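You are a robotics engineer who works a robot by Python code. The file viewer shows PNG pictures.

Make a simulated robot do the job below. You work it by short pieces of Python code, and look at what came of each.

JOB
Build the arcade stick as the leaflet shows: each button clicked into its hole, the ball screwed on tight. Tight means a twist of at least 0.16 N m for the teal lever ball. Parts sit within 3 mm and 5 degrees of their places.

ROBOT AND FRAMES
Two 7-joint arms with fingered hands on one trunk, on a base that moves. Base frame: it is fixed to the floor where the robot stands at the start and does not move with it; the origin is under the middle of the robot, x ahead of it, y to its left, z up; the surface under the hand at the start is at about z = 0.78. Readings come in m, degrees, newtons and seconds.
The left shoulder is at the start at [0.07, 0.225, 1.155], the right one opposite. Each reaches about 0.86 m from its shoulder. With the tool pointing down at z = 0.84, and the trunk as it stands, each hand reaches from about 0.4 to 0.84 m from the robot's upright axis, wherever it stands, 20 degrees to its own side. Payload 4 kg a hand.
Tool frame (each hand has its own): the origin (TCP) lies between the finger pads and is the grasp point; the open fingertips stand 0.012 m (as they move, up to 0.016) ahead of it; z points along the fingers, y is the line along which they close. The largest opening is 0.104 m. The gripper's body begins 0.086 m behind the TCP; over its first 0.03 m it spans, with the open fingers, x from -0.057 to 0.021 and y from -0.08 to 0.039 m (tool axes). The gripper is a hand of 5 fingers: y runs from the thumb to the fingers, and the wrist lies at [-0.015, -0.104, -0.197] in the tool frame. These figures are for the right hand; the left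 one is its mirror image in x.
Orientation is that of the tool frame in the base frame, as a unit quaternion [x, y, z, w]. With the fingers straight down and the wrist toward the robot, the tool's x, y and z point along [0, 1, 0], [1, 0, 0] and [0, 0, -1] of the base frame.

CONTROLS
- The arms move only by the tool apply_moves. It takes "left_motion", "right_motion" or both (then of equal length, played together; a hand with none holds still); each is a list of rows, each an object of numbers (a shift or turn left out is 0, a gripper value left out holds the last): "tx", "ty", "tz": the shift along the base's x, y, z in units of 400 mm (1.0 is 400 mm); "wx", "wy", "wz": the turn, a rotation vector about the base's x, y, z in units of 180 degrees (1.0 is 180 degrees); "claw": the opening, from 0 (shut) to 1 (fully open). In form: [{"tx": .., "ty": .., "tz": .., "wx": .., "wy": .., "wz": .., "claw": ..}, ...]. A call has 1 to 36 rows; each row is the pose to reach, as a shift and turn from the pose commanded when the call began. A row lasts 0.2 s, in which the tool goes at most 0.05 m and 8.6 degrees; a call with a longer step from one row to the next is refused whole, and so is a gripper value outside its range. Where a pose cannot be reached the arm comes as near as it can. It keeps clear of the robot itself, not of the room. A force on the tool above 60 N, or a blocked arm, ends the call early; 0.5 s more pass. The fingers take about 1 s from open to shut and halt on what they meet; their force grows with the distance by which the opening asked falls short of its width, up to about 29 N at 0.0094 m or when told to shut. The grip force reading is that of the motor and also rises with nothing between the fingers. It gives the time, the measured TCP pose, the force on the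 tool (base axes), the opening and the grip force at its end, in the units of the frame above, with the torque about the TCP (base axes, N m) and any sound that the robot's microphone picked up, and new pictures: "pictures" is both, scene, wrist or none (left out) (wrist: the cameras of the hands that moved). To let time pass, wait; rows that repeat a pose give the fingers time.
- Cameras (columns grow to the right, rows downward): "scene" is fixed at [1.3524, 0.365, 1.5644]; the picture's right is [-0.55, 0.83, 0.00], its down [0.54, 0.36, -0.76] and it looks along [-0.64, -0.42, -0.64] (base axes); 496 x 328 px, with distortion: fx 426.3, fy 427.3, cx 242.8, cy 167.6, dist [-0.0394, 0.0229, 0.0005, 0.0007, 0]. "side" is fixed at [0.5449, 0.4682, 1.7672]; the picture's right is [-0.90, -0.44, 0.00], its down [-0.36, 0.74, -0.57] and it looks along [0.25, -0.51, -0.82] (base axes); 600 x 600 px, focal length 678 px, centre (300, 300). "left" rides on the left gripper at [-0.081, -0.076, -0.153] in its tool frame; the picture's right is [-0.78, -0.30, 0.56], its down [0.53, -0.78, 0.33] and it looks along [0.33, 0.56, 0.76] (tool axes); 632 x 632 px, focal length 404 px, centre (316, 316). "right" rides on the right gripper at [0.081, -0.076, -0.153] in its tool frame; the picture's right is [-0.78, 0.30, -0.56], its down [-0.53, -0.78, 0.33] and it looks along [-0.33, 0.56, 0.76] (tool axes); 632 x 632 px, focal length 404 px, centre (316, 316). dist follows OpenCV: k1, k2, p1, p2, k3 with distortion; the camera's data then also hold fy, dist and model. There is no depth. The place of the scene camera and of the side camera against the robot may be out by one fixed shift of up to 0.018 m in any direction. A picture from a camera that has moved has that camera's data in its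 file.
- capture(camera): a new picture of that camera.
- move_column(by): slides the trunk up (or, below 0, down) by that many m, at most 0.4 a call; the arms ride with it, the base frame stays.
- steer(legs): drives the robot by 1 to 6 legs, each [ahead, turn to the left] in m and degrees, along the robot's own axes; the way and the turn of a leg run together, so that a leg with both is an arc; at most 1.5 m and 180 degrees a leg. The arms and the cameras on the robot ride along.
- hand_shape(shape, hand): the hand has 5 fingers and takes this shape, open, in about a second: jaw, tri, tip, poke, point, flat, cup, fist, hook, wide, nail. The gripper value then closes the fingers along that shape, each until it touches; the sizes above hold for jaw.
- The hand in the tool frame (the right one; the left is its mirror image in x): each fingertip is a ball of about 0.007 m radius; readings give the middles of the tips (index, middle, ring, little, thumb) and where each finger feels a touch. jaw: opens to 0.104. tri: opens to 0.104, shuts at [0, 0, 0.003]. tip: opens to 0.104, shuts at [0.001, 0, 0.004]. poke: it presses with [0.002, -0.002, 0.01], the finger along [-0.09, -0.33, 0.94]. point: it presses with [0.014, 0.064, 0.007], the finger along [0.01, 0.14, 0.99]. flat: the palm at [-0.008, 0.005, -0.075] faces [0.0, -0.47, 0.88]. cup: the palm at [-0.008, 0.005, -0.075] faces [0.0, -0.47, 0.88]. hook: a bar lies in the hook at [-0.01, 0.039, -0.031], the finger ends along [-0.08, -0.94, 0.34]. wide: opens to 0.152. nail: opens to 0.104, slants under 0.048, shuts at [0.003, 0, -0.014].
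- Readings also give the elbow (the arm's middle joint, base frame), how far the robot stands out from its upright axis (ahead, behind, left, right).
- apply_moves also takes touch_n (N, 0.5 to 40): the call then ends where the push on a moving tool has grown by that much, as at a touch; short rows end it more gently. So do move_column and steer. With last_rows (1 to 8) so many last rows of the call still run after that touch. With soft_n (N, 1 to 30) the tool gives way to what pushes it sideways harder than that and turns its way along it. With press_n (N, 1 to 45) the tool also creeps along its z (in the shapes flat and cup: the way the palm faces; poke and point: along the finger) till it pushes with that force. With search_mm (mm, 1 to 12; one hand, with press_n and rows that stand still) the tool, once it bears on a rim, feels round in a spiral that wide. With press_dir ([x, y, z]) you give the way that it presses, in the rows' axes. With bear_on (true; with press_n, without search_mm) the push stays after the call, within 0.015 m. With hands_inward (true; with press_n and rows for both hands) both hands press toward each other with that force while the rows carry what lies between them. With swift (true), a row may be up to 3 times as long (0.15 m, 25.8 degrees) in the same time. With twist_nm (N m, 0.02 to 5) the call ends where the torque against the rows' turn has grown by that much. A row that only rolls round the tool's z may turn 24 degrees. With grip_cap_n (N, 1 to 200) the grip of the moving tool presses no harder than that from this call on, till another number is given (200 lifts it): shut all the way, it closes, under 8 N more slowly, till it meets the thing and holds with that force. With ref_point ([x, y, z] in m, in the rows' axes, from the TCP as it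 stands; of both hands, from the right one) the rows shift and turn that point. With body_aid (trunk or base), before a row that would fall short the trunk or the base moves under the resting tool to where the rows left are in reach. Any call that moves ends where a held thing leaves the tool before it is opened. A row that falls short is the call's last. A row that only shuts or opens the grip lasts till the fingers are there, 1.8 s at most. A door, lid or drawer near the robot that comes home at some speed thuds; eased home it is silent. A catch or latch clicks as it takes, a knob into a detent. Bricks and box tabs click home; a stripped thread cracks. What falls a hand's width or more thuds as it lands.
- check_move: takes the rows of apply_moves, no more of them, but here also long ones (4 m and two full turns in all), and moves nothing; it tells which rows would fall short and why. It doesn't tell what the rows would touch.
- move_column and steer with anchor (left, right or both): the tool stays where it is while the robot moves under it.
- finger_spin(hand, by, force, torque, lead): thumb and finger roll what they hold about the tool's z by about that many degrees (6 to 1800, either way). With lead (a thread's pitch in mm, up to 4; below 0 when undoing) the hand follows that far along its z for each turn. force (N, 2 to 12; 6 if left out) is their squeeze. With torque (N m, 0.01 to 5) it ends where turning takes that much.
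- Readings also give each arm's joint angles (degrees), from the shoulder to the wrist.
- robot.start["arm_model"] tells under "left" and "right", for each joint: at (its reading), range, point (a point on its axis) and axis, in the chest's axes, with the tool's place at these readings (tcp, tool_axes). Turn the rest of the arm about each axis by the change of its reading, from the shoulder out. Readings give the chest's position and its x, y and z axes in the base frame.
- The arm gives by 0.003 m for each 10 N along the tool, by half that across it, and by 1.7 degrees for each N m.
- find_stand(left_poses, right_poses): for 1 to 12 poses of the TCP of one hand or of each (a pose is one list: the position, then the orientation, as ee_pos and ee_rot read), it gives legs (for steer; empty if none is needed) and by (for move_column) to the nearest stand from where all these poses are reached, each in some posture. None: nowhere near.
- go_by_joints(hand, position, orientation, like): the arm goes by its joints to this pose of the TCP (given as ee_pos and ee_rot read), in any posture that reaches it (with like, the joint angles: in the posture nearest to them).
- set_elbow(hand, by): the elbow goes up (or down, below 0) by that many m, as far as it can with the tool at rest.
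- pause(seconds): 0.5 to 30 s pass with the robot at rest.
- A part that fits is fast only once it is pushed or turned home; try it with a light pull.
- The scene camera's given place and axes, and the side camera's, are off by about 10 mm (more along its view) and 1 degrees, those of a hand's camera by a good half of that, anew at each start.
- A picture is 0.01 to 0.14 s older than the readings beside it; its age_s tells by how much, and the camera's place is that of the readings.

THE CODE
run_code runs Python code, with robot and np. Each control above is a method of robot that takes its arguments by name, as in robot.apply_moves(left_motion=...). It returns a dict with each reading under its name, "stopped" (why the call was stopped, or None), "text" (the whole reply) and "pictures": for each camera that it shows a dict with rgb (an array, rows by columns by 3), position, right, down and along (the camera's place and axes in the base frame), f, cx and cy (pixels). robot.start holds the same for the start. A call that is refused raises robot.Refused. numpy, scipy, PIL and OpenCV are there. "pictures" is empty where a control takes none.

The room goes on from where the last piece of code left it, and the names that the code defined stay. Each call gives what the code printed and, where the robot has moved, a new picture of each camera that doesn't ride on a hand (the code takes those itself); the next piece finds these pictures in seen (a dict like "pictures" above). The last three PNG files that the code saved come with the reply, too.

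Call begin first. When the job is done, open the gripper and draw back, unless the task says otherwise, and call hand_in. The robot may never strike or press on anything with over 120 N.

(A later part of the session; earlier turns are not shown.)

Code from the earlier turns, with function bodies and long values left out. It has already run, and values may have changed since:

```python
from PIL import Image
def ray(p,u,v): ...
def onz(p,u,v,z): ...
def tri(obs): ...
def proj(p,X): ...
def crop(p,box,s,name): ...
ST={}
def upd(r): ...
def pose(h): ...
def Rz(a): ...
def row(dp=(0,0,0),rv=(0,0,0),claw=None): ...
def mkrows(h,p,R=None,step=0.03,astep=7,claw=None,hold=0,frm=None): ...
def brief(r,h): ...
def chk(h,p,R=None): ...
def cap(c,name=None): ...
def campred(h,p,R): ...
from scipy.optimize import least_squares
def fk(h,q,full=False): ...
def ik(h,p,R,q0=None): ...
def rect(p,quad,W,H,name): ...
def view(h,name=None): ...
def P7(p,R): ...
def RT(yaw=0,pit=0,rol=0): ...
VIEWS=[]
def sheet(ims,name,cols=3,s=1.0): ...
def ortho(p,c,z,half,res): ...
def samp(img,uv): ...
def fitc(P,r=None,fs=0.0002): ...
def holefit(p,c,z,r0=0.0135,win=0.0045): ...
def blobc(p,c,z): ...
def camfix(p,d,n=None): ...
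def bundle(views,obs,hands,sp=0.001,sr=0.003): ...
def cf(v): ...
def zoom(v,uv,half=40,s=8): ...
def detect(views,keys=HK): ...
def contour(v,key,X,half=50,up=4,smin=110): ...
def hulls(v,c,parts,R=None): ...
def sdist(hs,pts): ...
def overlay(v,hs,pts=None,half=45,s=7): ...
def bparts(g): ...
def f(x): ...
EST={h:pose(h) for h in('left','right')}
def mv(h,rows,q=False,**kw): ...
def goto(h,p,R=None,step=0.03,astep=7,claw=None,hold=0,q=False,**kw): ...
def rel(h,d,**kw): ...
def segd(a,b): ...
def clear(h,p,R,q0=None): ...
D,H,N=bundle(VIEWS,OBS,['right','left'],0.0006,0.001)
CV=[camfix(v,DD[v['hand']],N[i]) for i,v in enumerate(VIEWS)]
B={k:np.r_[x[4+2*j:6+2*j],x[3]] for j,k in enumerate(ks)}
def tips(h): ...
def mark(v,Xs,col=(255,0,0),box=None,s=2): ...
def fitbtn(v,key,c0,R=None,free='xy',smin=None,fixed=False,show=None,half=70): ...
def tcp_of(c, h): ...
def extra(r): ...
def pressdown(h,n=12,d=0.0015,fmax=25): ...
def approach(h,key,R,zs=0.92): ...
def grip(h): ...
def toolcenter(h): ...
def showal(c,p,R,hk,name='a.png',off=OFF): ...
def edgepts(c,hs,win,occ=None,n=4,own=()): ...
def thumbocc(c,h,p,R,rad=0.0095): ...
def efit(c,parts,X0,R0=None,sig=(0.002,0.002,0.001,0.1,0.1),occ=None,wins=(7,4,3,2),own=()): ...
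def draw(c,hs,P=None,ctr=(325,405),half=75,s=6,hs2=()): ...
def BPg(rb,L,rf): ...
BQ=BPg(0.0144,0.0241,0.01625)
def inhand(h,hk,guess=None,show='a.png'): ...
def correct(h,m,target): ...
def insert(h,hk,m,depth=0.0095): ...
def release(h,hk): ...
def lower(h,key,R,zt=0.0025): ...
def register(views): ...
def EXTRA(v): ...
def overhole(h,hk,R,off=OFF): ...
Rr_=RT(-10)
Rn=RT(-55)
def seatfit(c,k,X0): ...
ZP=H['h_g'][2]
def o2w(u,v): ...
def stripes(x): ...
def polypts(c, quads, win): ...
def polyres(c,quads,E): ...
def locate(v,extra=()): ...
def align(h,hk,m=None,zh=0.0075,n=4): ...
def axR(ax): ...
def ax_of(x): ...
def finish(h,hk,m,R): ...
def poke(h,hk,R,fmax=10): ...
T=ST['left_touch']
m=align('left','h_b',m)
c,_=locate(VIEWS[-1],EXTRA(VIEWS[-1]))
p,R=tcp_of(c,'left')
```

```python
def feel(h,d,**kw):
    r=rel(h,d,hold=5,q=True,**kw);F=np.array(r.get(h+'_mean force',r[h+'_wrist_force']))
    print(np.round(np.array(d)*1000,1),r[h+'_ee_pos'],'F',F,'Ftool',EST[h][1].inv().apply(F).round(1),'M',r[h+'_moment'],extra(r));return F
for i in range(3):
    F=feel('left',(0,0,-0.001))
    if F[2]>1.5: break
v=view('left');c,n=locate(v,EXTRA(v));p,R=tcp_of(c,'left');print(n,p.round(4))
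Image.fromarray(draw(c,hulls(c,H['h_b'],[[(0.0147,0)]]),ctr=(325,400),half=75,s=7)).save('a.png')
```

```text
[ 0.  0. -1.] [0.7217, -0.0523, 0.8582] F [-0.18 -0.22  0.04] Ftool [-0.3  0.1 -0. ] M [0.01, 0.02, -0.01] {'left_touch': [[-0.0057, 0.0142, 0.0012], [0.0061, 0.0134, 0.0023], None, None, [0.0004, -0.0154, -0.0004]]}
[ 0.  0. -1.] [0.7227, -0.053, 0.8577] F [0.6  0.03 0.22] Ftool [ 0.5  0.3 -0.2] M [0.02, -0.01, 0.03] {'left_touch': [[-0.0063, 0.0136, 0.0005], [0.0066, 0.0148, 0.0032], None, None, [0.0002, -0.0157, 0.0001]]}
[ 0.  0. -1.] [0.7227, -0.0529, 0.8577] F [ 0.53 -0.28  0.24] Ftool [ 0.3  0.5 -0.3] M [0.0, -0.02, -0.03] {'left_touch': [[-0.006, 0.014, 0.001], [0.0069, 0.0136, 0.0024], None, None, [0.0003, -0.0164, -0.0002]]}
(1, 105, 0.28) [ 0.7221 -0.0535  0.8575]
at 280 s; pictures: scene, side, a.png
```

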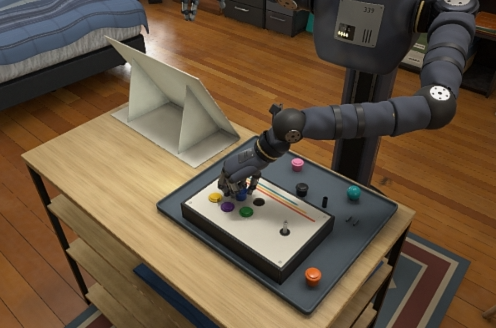

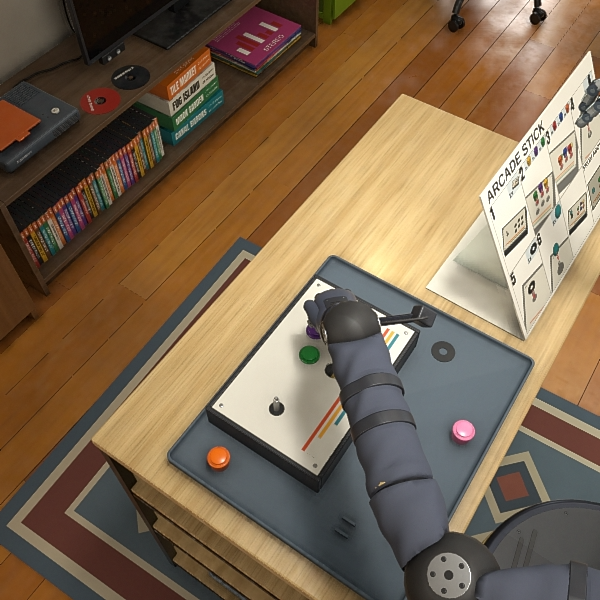

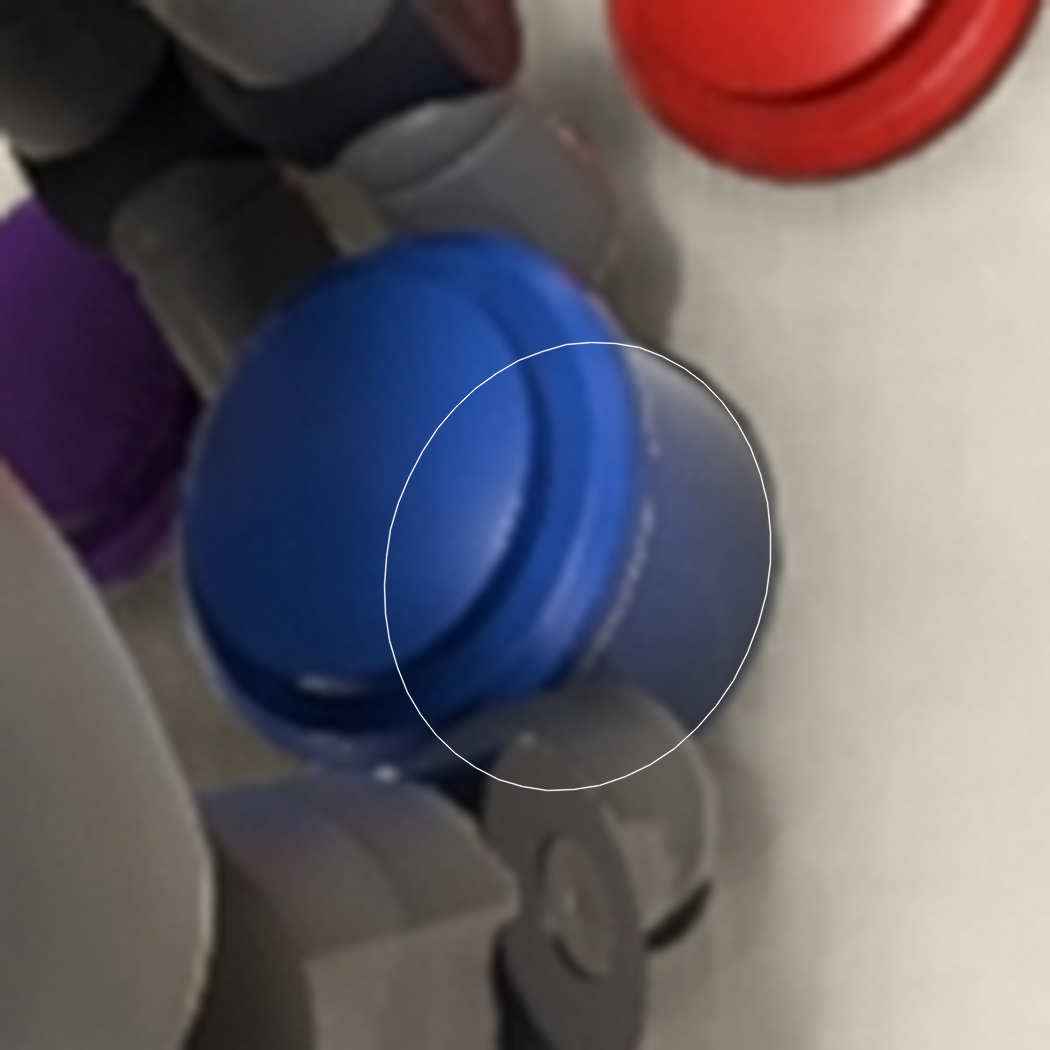

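```python
ok=True
for i in range(3):
    F=feel('left',(0,0,-0.001))
    if F[2]>1.5: ok=False;break
def finish2(h,hk,R):
    va=release(h,hk);ca,_=locate(va,EXTRA(va))
    X,Rb,hs,P,e=efit(ca,BQ[1:],H[hk]+[0,0,0.0015],sig=(0.0003,0.0003,0.005,0.02,0.02));print('rest',(X-H[hk]).round(4),e)
    i1=draw(ca,hs,P,ctr=proj(ca,H[hk]),half=55);sheet([i1],'a.png',1)
    if abs(X[2]-H[hk][2]-0.0015)>0.002 or e>0.3: print('NOT SEATED');return False
    vb=poke(h,hk,R);cb,_=locate(vb,EXTRA(vb))
    sheet([i1,draw(cb,hulls(cb,H[hk],[[(0.01625,0)]]),ctr=proj(cb,H[hk]),half=55)],'a.png',2)
    register([va,vb]);return True
if ok: finish2('left','h_b',RT(-30))
```

```text
[ 0.  0. -1.] [0.7227, -0.0537, 0.8557] F [ 0.99 -0.68  0.78] Ftool [ 0.4  1.1 -0.8] M [-0.01, -0.01, 0.01] {'left_touch': [[-0.0062, 0.0137, 0.0004], [0.0064, 0.0144, 0.0031], None, None, [0.0004, -0.0154, 0.0007]]}
[ 0.  0. -1.] [0.7224, -0.0537, 0.8547] F [ 1.28 -1.59  0.65] Ftool [ 0.1  2.  -0.7] M [-0.01, -0.01, 0.04] {'left_touch': [[-0.0062, 0.0144, 0.0017], [0.0073, 0.0133, 0.0031], None, None, [0.0009, -0.0153, -0.0016]]}
[ 0.  0. -1.] [0.7223, -0.0537, 0.8547] F [ 1.72 -1.66  0.95] Ftool [ 0.4  2.3 -1. ] M [-0.01, -0.03, 0.0] {'left_touch': [[-0.0066, 0.0141, 0.0015], [0.0068, 0.0142, 0.0037], None, None, [0.0014, -0.0144, -0.0015]]}
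{}
{}
rest [-0.0001 -0.0003  0.0027] 0.024947428624045642
0 [0.7235, -0.0491, 0.8605] [-0.14, 0.23, -0.17] {}
1 [0.7231, -0.0485, 0.8598] [0.21, -0.04, -0.01] {}
2 [0.7229, -0.048, 0.8585] [0.02, -0.12, 2.01] {'left_touch': [[-0.0056, 0.0028, 0.0107], None, None, None, None]}
3 [0.723, -0.0481, 0.8585] [0.04, -0.09, 3.52] {'left_touch': [[-0.0045, 0.0025, 0.0117], None, None, None, None]}
4 [0.7228, -0.048, 0.8584] [0.62, 0.17, 6.6] {'left_touch': [[-0.0046, 0.0024, 0.0114], None, None, None, None], 'heard': 'snap'}
heard ['snap'] {}
h_b 2 [[0.0005, -0.0004, 0.0016], [0.0, 0.0, 0.0016]]
at 296 s; pictures: scene, side, a.png
```

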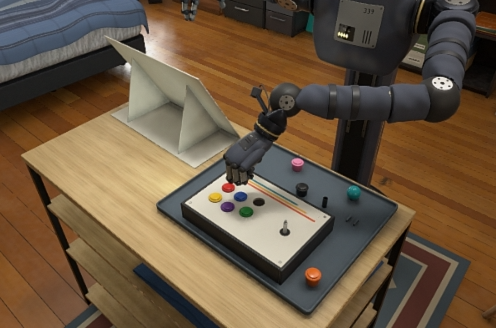

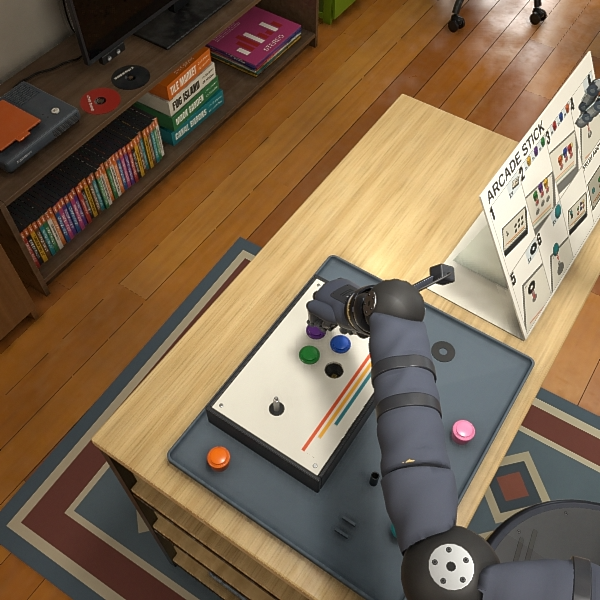

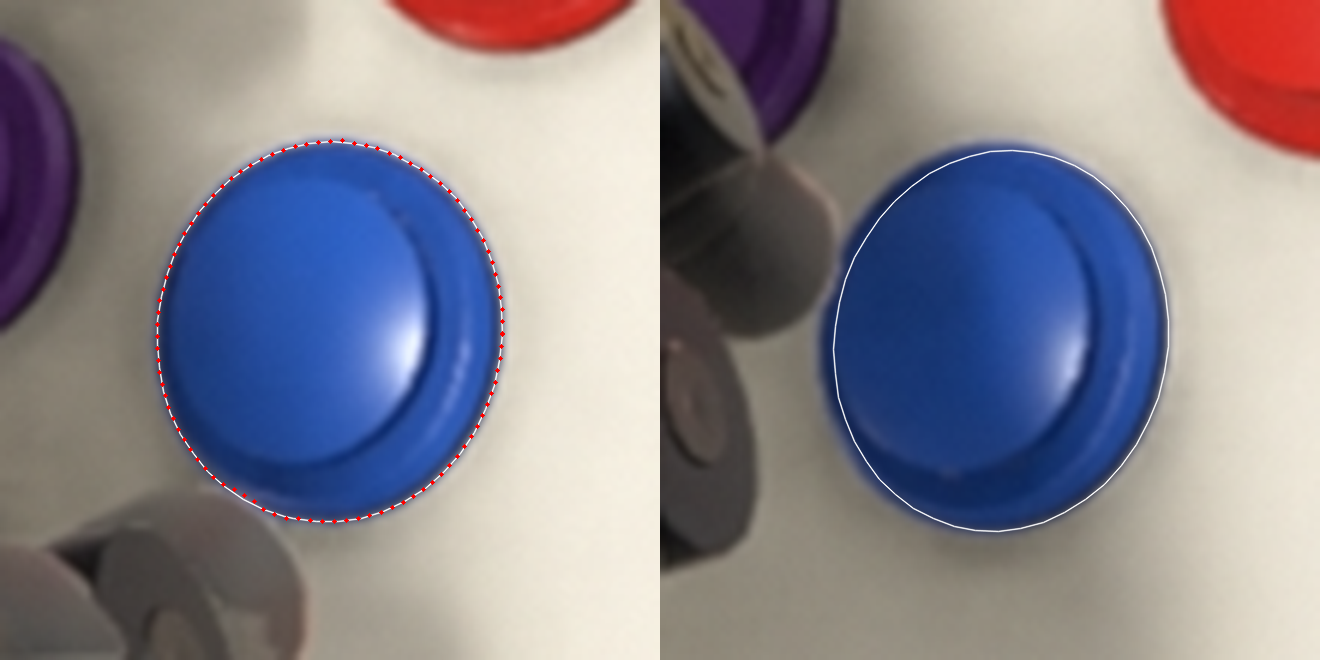

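```python
v,X=approach('left','orange',Rr_,zs=0.93)
Image.fromarray(mark(v,list(tips('left')[[0,1,4]])+[B['orange']],box=(100,100,632,632),s=1.6)).save('a.png')
assert np.linalg.norm((X-B['orange'])[:2])<0.004
B['orange'][2]=0.8138
Image.fromarray(lower('left','orange',Rr_,zt=-0.0008)).save('b.png')
```

```text
seen [0.8134 0.1861 0.813 ] 0.6 model [0.8139 0.1867 0.813 ] tcp [0.8145 0.1873 0.8622] [0.8139 0.1869 0.863 ] [75.6, 29.9, -80.5, 64.1, 60.6, -53.4, 29.8] [0.447, 0.3738, 1.0804]
button in tool [-0.0009  0.0006 -0.0001] 0.26 X [0.8128 0.1848 0.8132] tcp [0.8124 0.1858 0.8131] [0.8138 0.1867 0.8128]
button in tool [ 0.0002 -0.0005 -0.0006] 0.25 X [0.8136 0.1854 0.8124] tcp [0.814  0.1852 0.8118] [0.8144 0.1857 0.8124]
at 305 s; pictures: scene, side, a.png, b.png
```

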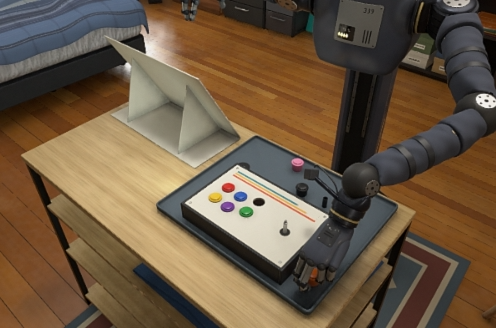

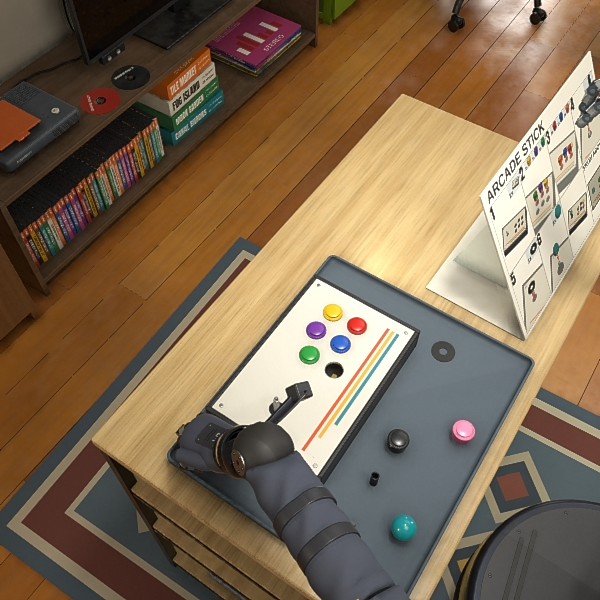

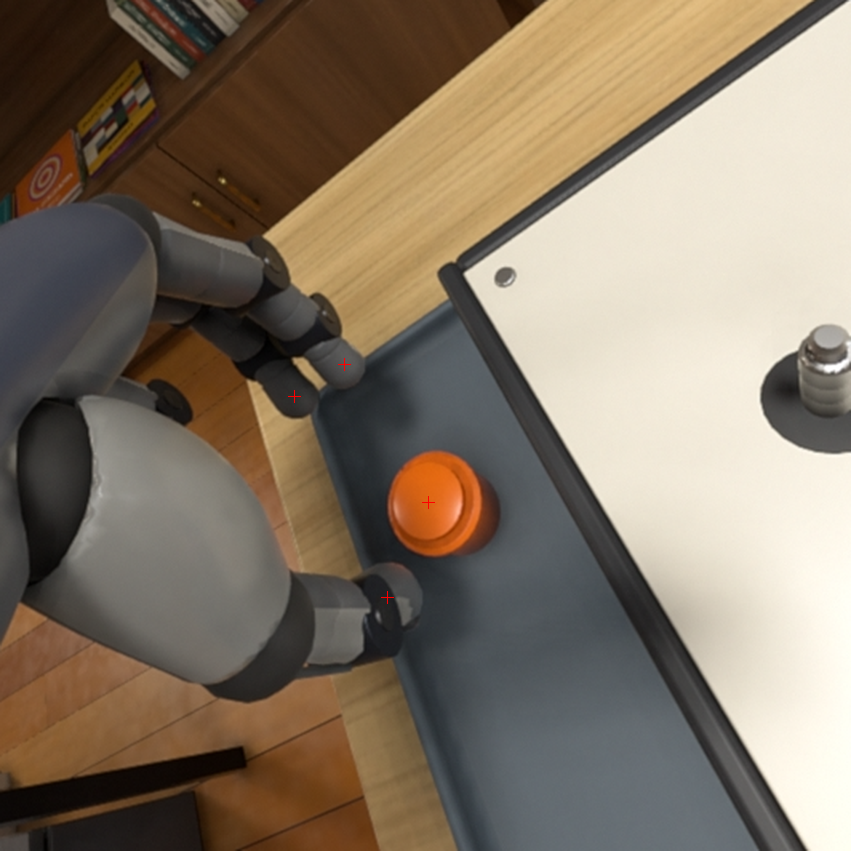

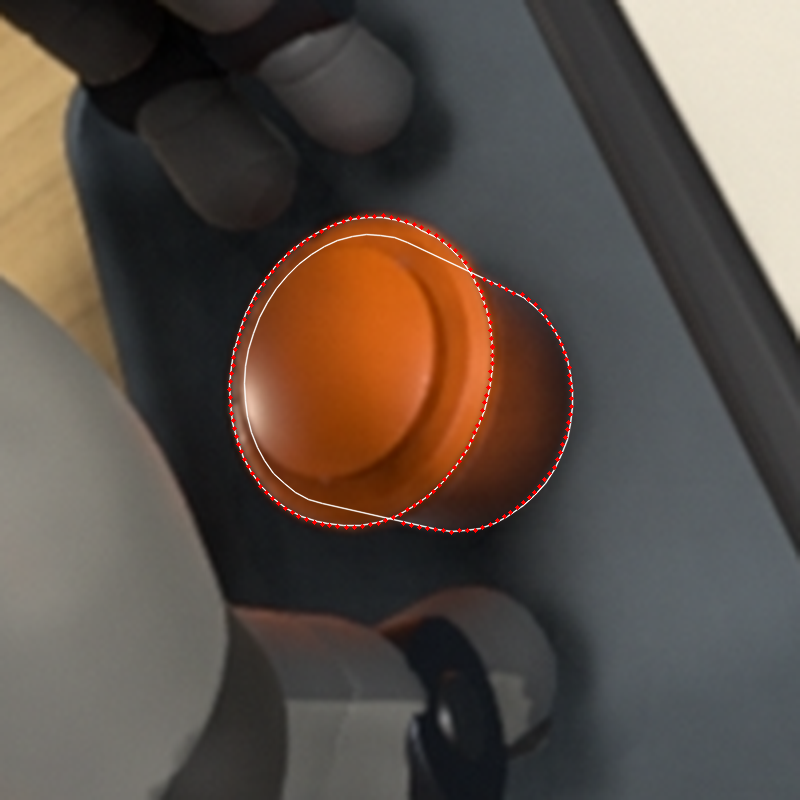

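```python
vb=grip('left')
T=ST['left_touch'];assert max(t[2] for t in T if t is not None)<0.0035,T
overhole('left','h_o',Rn)
m=inhand('left','h_o',(np.array([0,-0.0005,-0.0008]),np.array([0,0,-1.])),show='b.png')
m=align('left','h_o',m)
```

```text
left t 307.5 stop None pos [0.8143, 0.1862, 0.812] rot [0.765, 0.644, -0.002, -0.001] F [0.0, 0.2, 0.6] M [0.03, 0.0, 0.0] w 0.0251 g 6.3
    left_mean force : [-0.06, 0.05, -0.01]
    left_touch : [[-0.0064, 0.0135, 0.0008], [0.0072, 0.0156, 0.0016], None, None, [0.0009, -0.0158, 0.0008]]
    right_mean force : [0.07, -0.06, 0.1]
    left joints allow a turn about the tool's z of : [50.0, -80.0]
left t 308.7 stop None pos [0.815, 0.1869, 0.8374] rot [0.765, 0.645, -0.002, -0.001] F [0.1, 0.3, -0.5] M [0.0, 0.01, -0.05] w 0.0241 g 7.6
    left_touch : [[-0.0057, 0.0133, 0.0008], [0.0068, 0.0149, 0.0005], None, None, [0.0019, -0.0161, 0.0012]]
    left joints allow a turn about the tool's z of : [50.0, -80.0]
0.024 {'left_touch': [[-0.0058, 0.0134, 0.0008], [0.007, 0.0147, 0.0009], None, None, [0.001, -0.0146, -0.0003]]} [73.5, 20.2, -79.1, 74.6, 75.6, -53.4, -3.2]
holes (3, 143, 0.2) tcp [ 0.7149 -0.0072  0.8744] in tool [ 0.0012  0.0015 -0.0007] tilt [-0.5 -0.1] fit 0.24 bottom-hole [ 0.003  -0.0009  0.011 ]
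holes (3, 145, 0.2) tcp [ 0.7117 -0.0059  0.8722] in tool [ 0.0013  0.0016 -0.0006] tilt [-0.3  0. ] fit 0.25 bottom-hole [-0.0002  0.0003  0.0086]
at 315 s; pictures: scene, side, b.png, a.png
```

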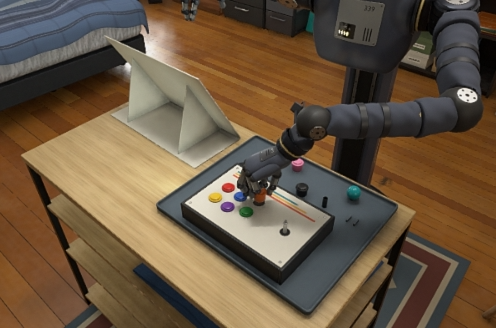

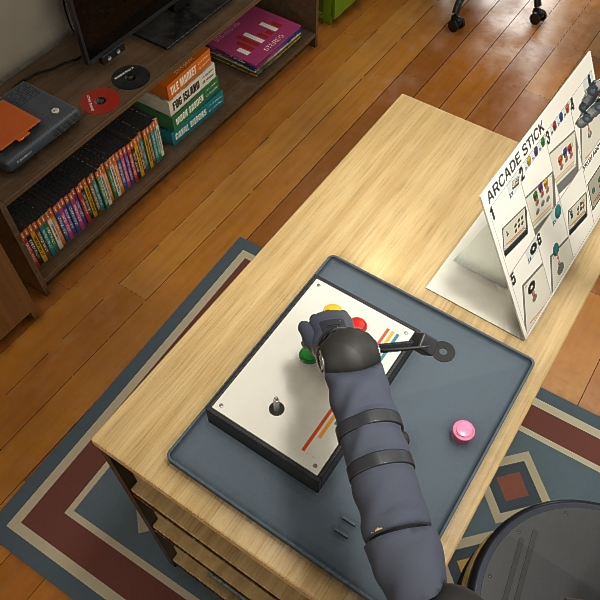

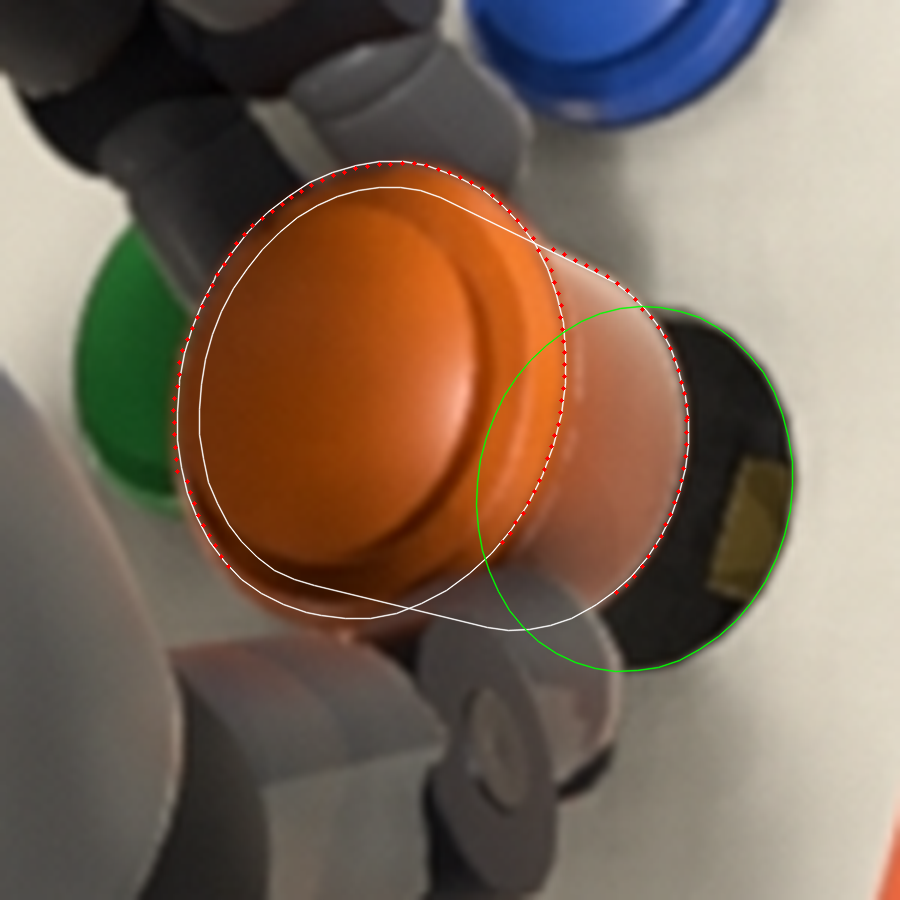

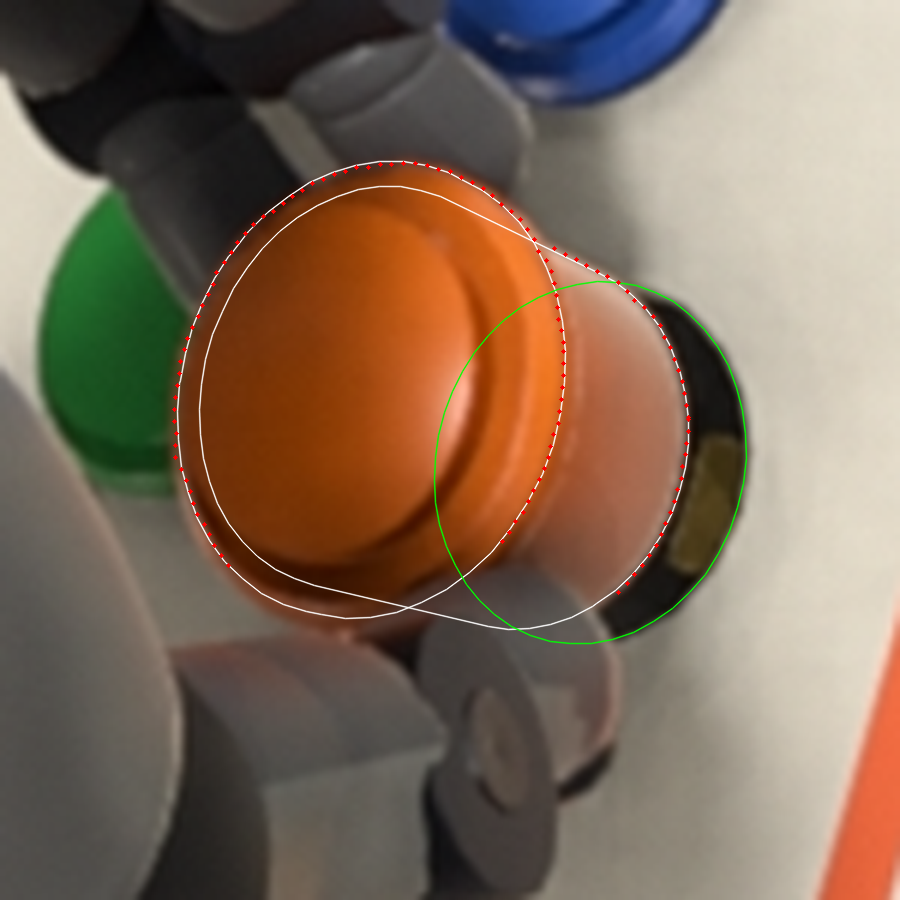

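```python
d=EST['left'][1].apply([0.0006,0.0008,0]);d[:2]-=0.5*(m['bot']-H['h_o'])[:2];d[2]=-0.005
r=rel('left',d,step=0.002,hold=1,q=True)
ok=True;z=m['p'][2]-0.005
while z>ZP+0.0155:
    F=feel('left',(0,0,-0.0015));z-=0.0015
    if F[2]>2.5: ok=False;break
v=view('left');c,n=locate(v,EXTRA(v));p,R=tcp_of(c,'left');print(n,p.round(4))
Image.fromarray(draw(c,hulls(c,H['h_o'],[[(0.0147,0)]]),ctr=(325,400),half=75,s=5)).save('b.png')
if ok and p[2]<ZP+0.0175: finish2('left','h_o',RT(-30))
```

```text
[ 0.   0.  -1.5] [0.7117, -0.0058, 0.8666] F [-0.13  0.02 -0.01] Ftool [-0.1 -0.1  0. ] M [0.0, 0.02, 0.01] {'left_touch': [[-0.0063, 0.0148, 0.0008], [0.0071, 0.0144, 0.0007], None, None, [0.0008, -0.0159, -0.001]]}
[ 0.   0.  -1.5] [0.7135, -0.0067, 0.8645] F [-0.37  0.18 -0.55] Ftool [-0.2 -0.4  0.5] M [0.03, 0.02, 0.03] {'left_touch': [[-0.0072, 0.0142, 0.0008], [0.007, 0.0156, 0.0012], None, None, [0.0015, -0.0156, -0.001]]}
[ 0.   0.  -1.5] [0.712, -0.0065, 0.8626] F [ 0.14 -0.29 -0.26] Ftool [-0.1  0.3  0.3] M [0.03, 0.01, 0.0] {'left_touch': [[-0.0063, 0.0143, 0.0006], [0.0064, 0.0148, 0.0005], None, None, [0.0006, -0.0157, -0.0008]]}
[ 0.   0.  -1.5] [0.713, -0.0063, 0.8599] F [-0.09  0.17 -0.24] Ftool [ 0.  -0.2  0.2] M [0.05, 0.0, 0.01] {'left_touch': [[-0.0069, 0.0138, 0.0008], [0.0062, 0.0141, 0.0011], None, None, [-0.0002, -0.0163, 0.0]]}
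[ 0.   0.  -1.5] [0.7137, -0.0059, 0.8602] F [-0.02  0.07 -0.2 ] Ftool [ 0.  -0.1  0.2] M [0.01, -0.01, 0.01] {'left_touch': [[-0.0069, 0.0141, 0.0008], [0.0073, 0.0146, 0.0014], None, None, [0.0012, -0.0156, 0.0006]]}
[ 0.   0.  -1.5] [0.7129, -0.0071, 0.8592] F [ 0.42 -0.63  0.93] Ftool [-0.   0.8 -0.9] M [-0.02, -0.01, 0.03] {'left_touch': [[-0.0073, 0.0135, 0.0011], [0.0071, 0.0151, 0.0012], None, None, [0.0003, -0.0155, -0.0006]]}
[ 0.   0.  -1.5] [0.7121, -0.0068, 0.8566] F [-0.06 -0.44  0.03] Ftool [-0.3  0.3 -0. ] M [-0.03, 0.04, -0.03] {'left_touch': [[-0.0075, 0.0141, 0.0006], [0.0056, 0.0151, 0.0005], None, None, [0.0013, -0.0163, -0.0009]]}
[ 0.   0.  -1.5] [0.7137, -0.0078, 0.8568] F [ 0.1  -0.27  0.02] Ftool [-0.1  0.3 -0. ] M [0.0, -0.01, 0.01] {'left_touch': [[-0.006, 0.0135, 0.0014], [0.0057, 0.0149, 0.0023], None, None, [0.0001, -0.016, 0.0004]]}
(3, 142, 0.2) [ 0.7131 -0.007   0.8553]
{}
{}
rest [-0.0007 -0.0002  0.0026] 0.0316488332020981
0 [0.7136, -0.0032, 0.8603] [-0.05, 0.44, 0.03] {}
1 [0.7133, -0.0018, 0.8592] [-0.08, 0.07, 0.37] {}
2 [0.7137, -0.0016, 0.8593] [0.2, 0.57, 3.45] {'left_touch': [[-0.0058, 0.0031, 0.0115], None, None, None, None]}
3 [0.7131, -0.0015, 0.8594] [-0.4, 0.72, 5.01] {'left_touch': [[-0.005, 0.0034, 0.011], None, None, None, None], 'heard': 'snap'}
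heard ['snap'] {}
h_o 2 [[-0.0003, -0.0003, 0.0016], [-0.0001, -0.0001, 0.0016]]
at 339 s; pictures: scene, side, b.png, a.png
```

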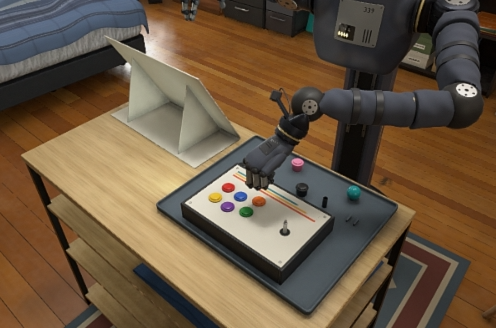

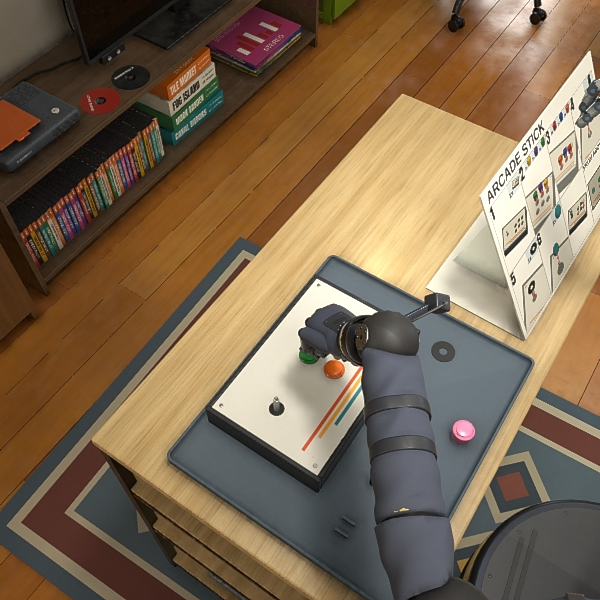

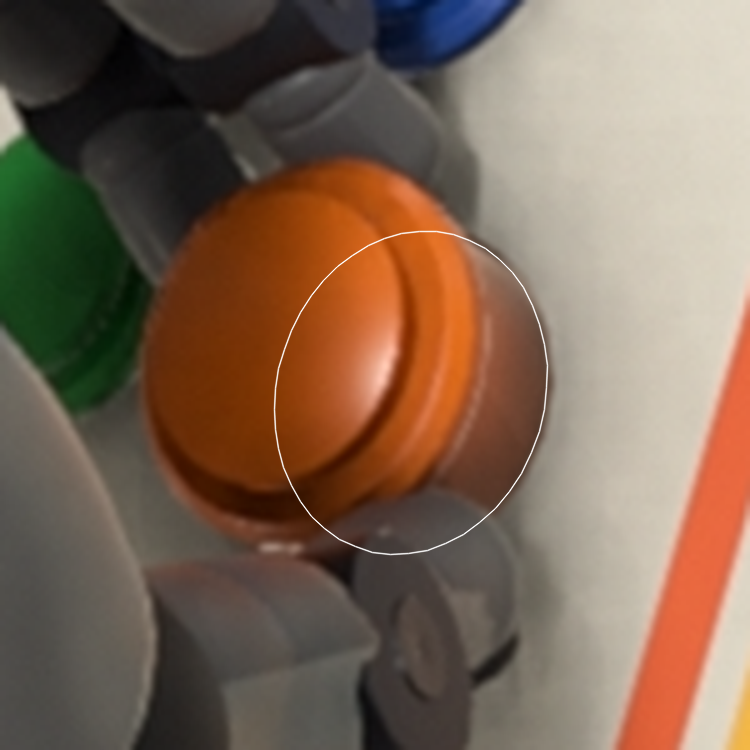

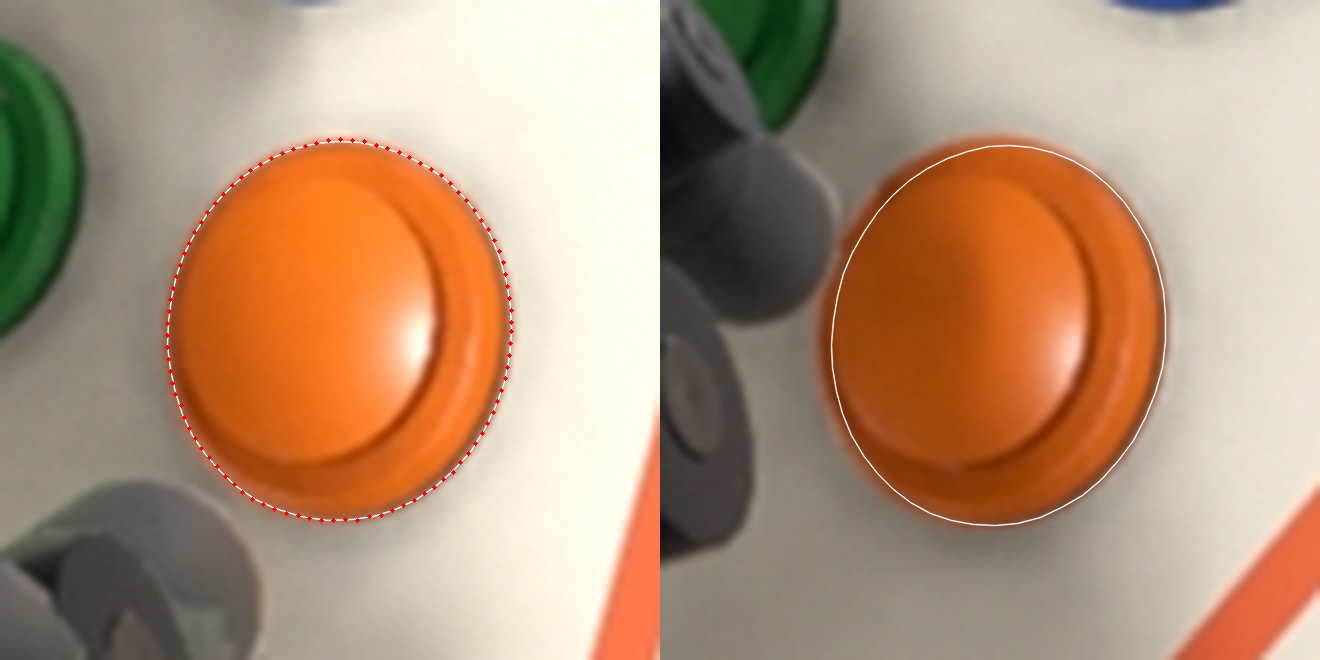

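```python
r=rel('left',(0,0,0.045),q=True)
r=upd(robot.hand_shape(shape='tri',hand='left'))
SV=[]
for p,R in [((0.74,0.10,0.915),RT(-15)),((0.75,0.12,0.915),RT(-70)),((0.72,0.09,0.915),RT(25)),((0.66,0.13,0.90),RT(-20)),((0.58,0.13,0.875),RT(-15)),((0.585,0.14,0.875),RT(-65))]:
    r=goto('left',p,R,hold=2,q=True,claw=0.7);print(r['left_ee_pos'],r['left_joint angles'])
    v=view('left');SV.append(locate(v,EXTRA(v)));print(SV[-1][1])
SV=[s[0] for s in SV]
SH=np.array([0.7652,0.0914,ZP]);SL=np.array([0.592,0.115,0.789])
sheet([zoom(c,proj(c,SH+[0,0,0.018]),55,4.4) for c in SV[:4]]+[zoom(c,proj(c,SL+[0,0,0.014]),55,4.4) for c in SV[3:]],'a.png',4)
```

```text
[0.7394, 0.0997, 0.9153] [79.2, 31.4, -81.0, 86.7, 56.1, -64.6, 43.9]
(3, 74, 0.19)
[0.7489, 0.1186, 0.9136] [76.4, 27.8, -71.1, 61.2, 98.2, -66.7, -43.6]
(6, 180, 0.15)
[0.7201, 0.0917, 0.9135] [79.1, 21.7, -82.9, 86.9, 43.0, -91.7, 87.9]
(0, 86, 0.13)
[0.6619, 0.1289, 0.9001] [77.6, 44.6, -84.1, 106.7, 53.8, -62.7, 48.2]
(5, 127, 0.16)
[0.5815, 0.1319, 0.874] [71.0, 49.5, -85.5, 123.2, 41.1, -70.1, 64.9]
(1, 136, 0.19)
[0.5863, 0.1397, 0.8766] [78.2, 54.2, -90.0, 108.9, 88.6, -46.8, -13.8]
(4, 132, 0.37)
at 354 s; pictures: scene, side, a.png
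```

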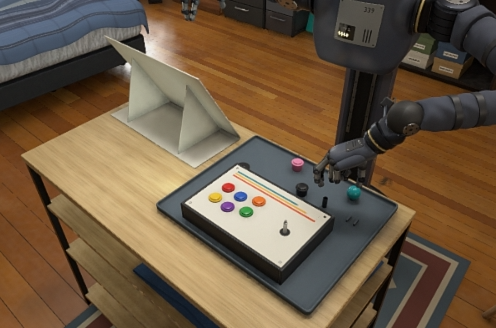

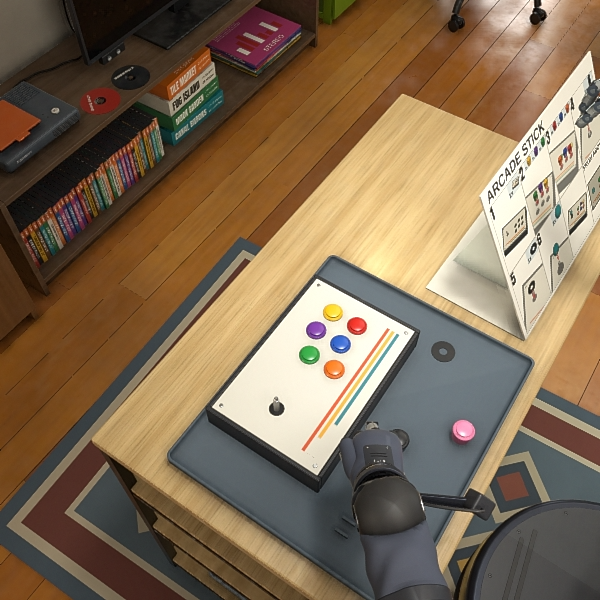

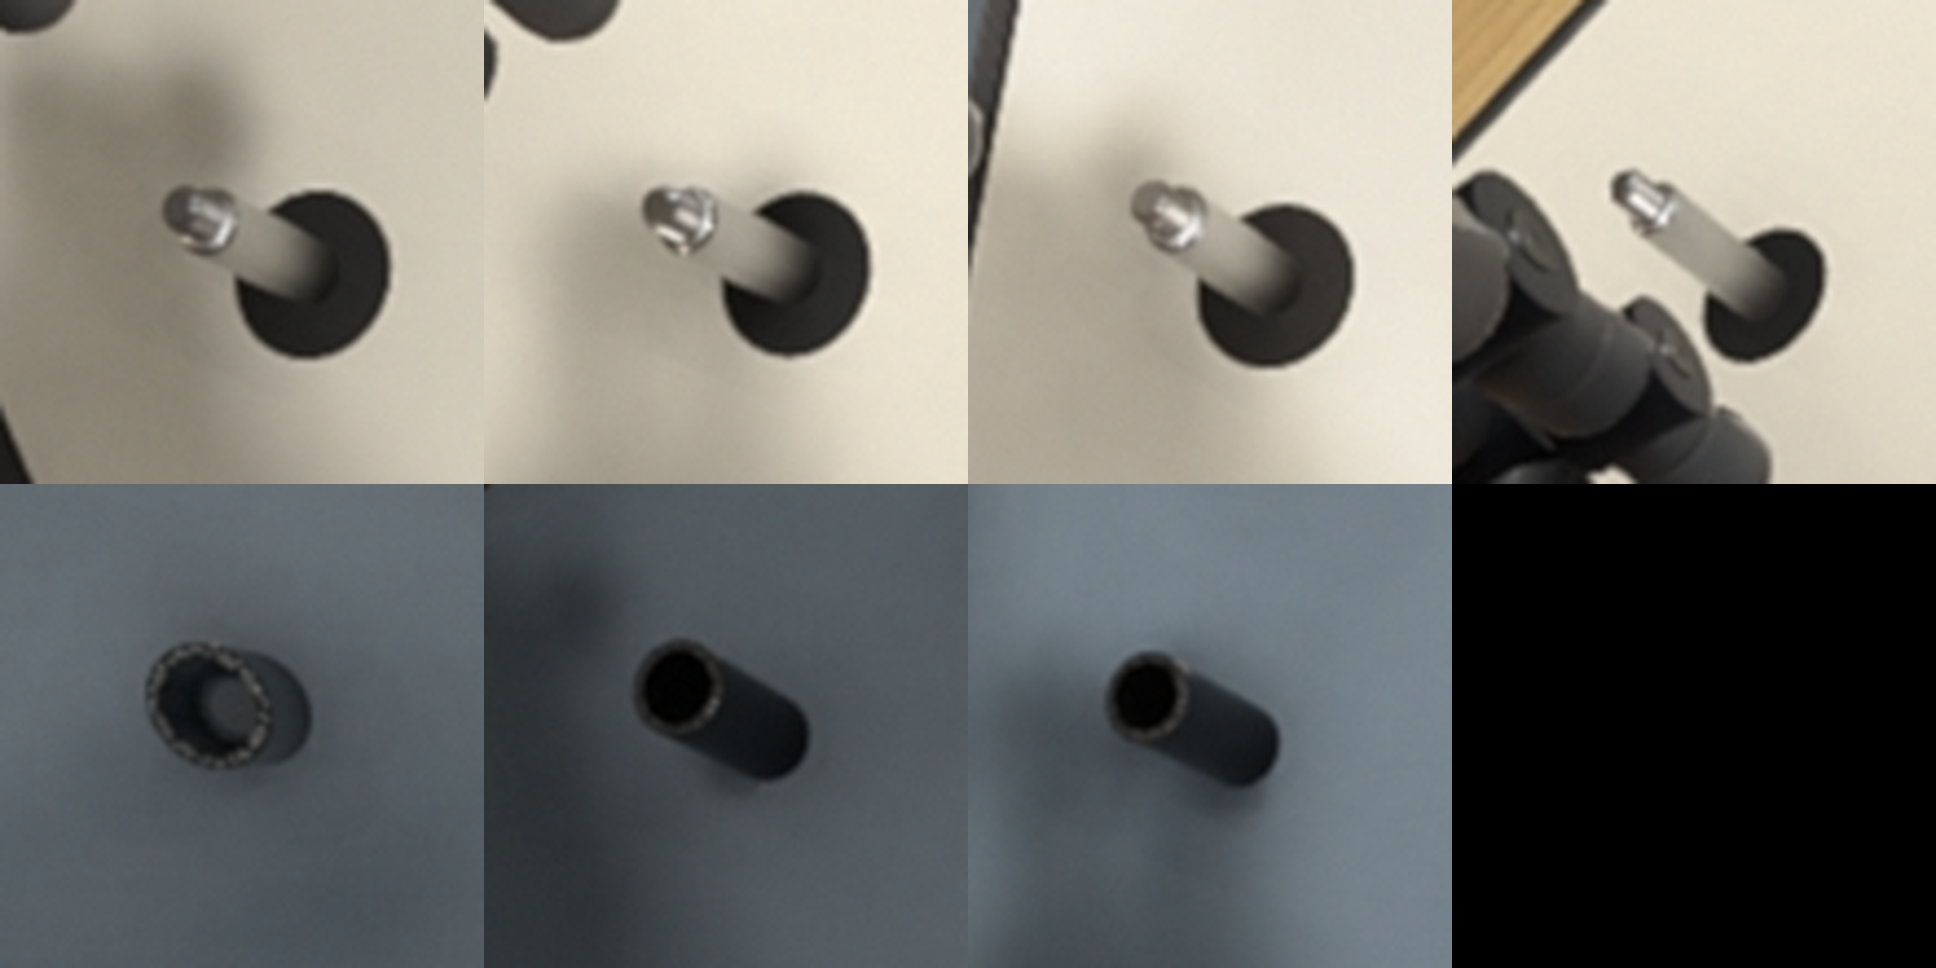

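```python
def mfit(cams,mk,x0,wins=(6,4,3,2),own=(),scale=None,occs=None):
    x=np.array(x0,float)
    for w in wins:
        EE=[]
        for j,c in enumerate(cams):
            E=edgepts(c,mk(c,x),w,own=own,occ=occs[j] if occs else None);EE.append((c,np.array([e[0] for e in E]),np.array([e[1] for e in E])))
        def g(x):
            o=[]
            for c,I,P in EE:
                hs=mk(c,x);o+=[sdist([hs[i]],P[I==i]) for i in range(len(hs)) if (I==i).any()]
            return np.concatenate(o)
        s=least_squares(g,x,x_scale=scale if scale is not None else 1e-3,loss='cauchy',f_scale=0.6);x=s.x
    return x,EE,np.median(np.abs(s.fun))
def shaftparts(x): return [[(x[2],0.0002)],[(x[3],0),(x[3],x[4])],[(x[5],x[4]),(x[5],x[6])]]
mk=lambda c,x:hulls(c,np.r_[x[:2],ZP],shaftparts(x))
cams=SV[:4]+[CV[2],CV[11],CV[10]]
xsf,EE,e=mfit(cams,mk,[0.7652,0.0914,0.0115,0.0045,0.027,0.003,0.035],wins=(4,3,2,2));print(xsf.round(4),e)
ims=[draw(c,mk(c,xsf),P,ctr=proj(c,SH+[0,0,0.016]),half=40,s=6) for c,I,P in EE[:4]]
mk2=lambda c,x:hulls(c,np.r_[x[:2],x[2]],[[(x[3],0),(x[3],x[4])]])
print(tri([(SV[3],*(proj(SV[3],SL+[0,0,0.014]).astype(int)-55+np.array([209,221])/4.4)),(SV[4],*(proj(SV[4],SL+[0,0,0.014]).astype(int)-55+np.array([678-484,686-484])/4.4)),(SV[5],*(proj(SV[5],SL+[0,0,0.014]).astype(int)-55+np.array([1147-968,696-484])/4.4))]))
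xsl,EE,e=mfit(SV[3:],mk2,[0.5925,0.1145,0.789,0.006,0.026]);print(xsl.round(4),e)
ims+=[draw(c,mk2(c,xsl)+hulls(c,xsl[:3]+[0,0,xsl[4]],[[(0.0048,0)]]),P,ctr=proj(c,xsl[:3]+[0,0,0.014]),half=40,s=6) for c,I,P in EE]
sheet(ims,'a.png',4)
```

```text
[0.7649 0.0908 0.0116 0.0043 0.0285 0.0028 0.0356] 0.0703965324600091
(array([0.59399937, 0.11393777, 0.81753281]), [0.0001, 0.0001, 0.0])
[0.594  0.1141 0.7893 0.006  0.028 ] 0.18757275623659098
at 354 s; pictures: a.png
```

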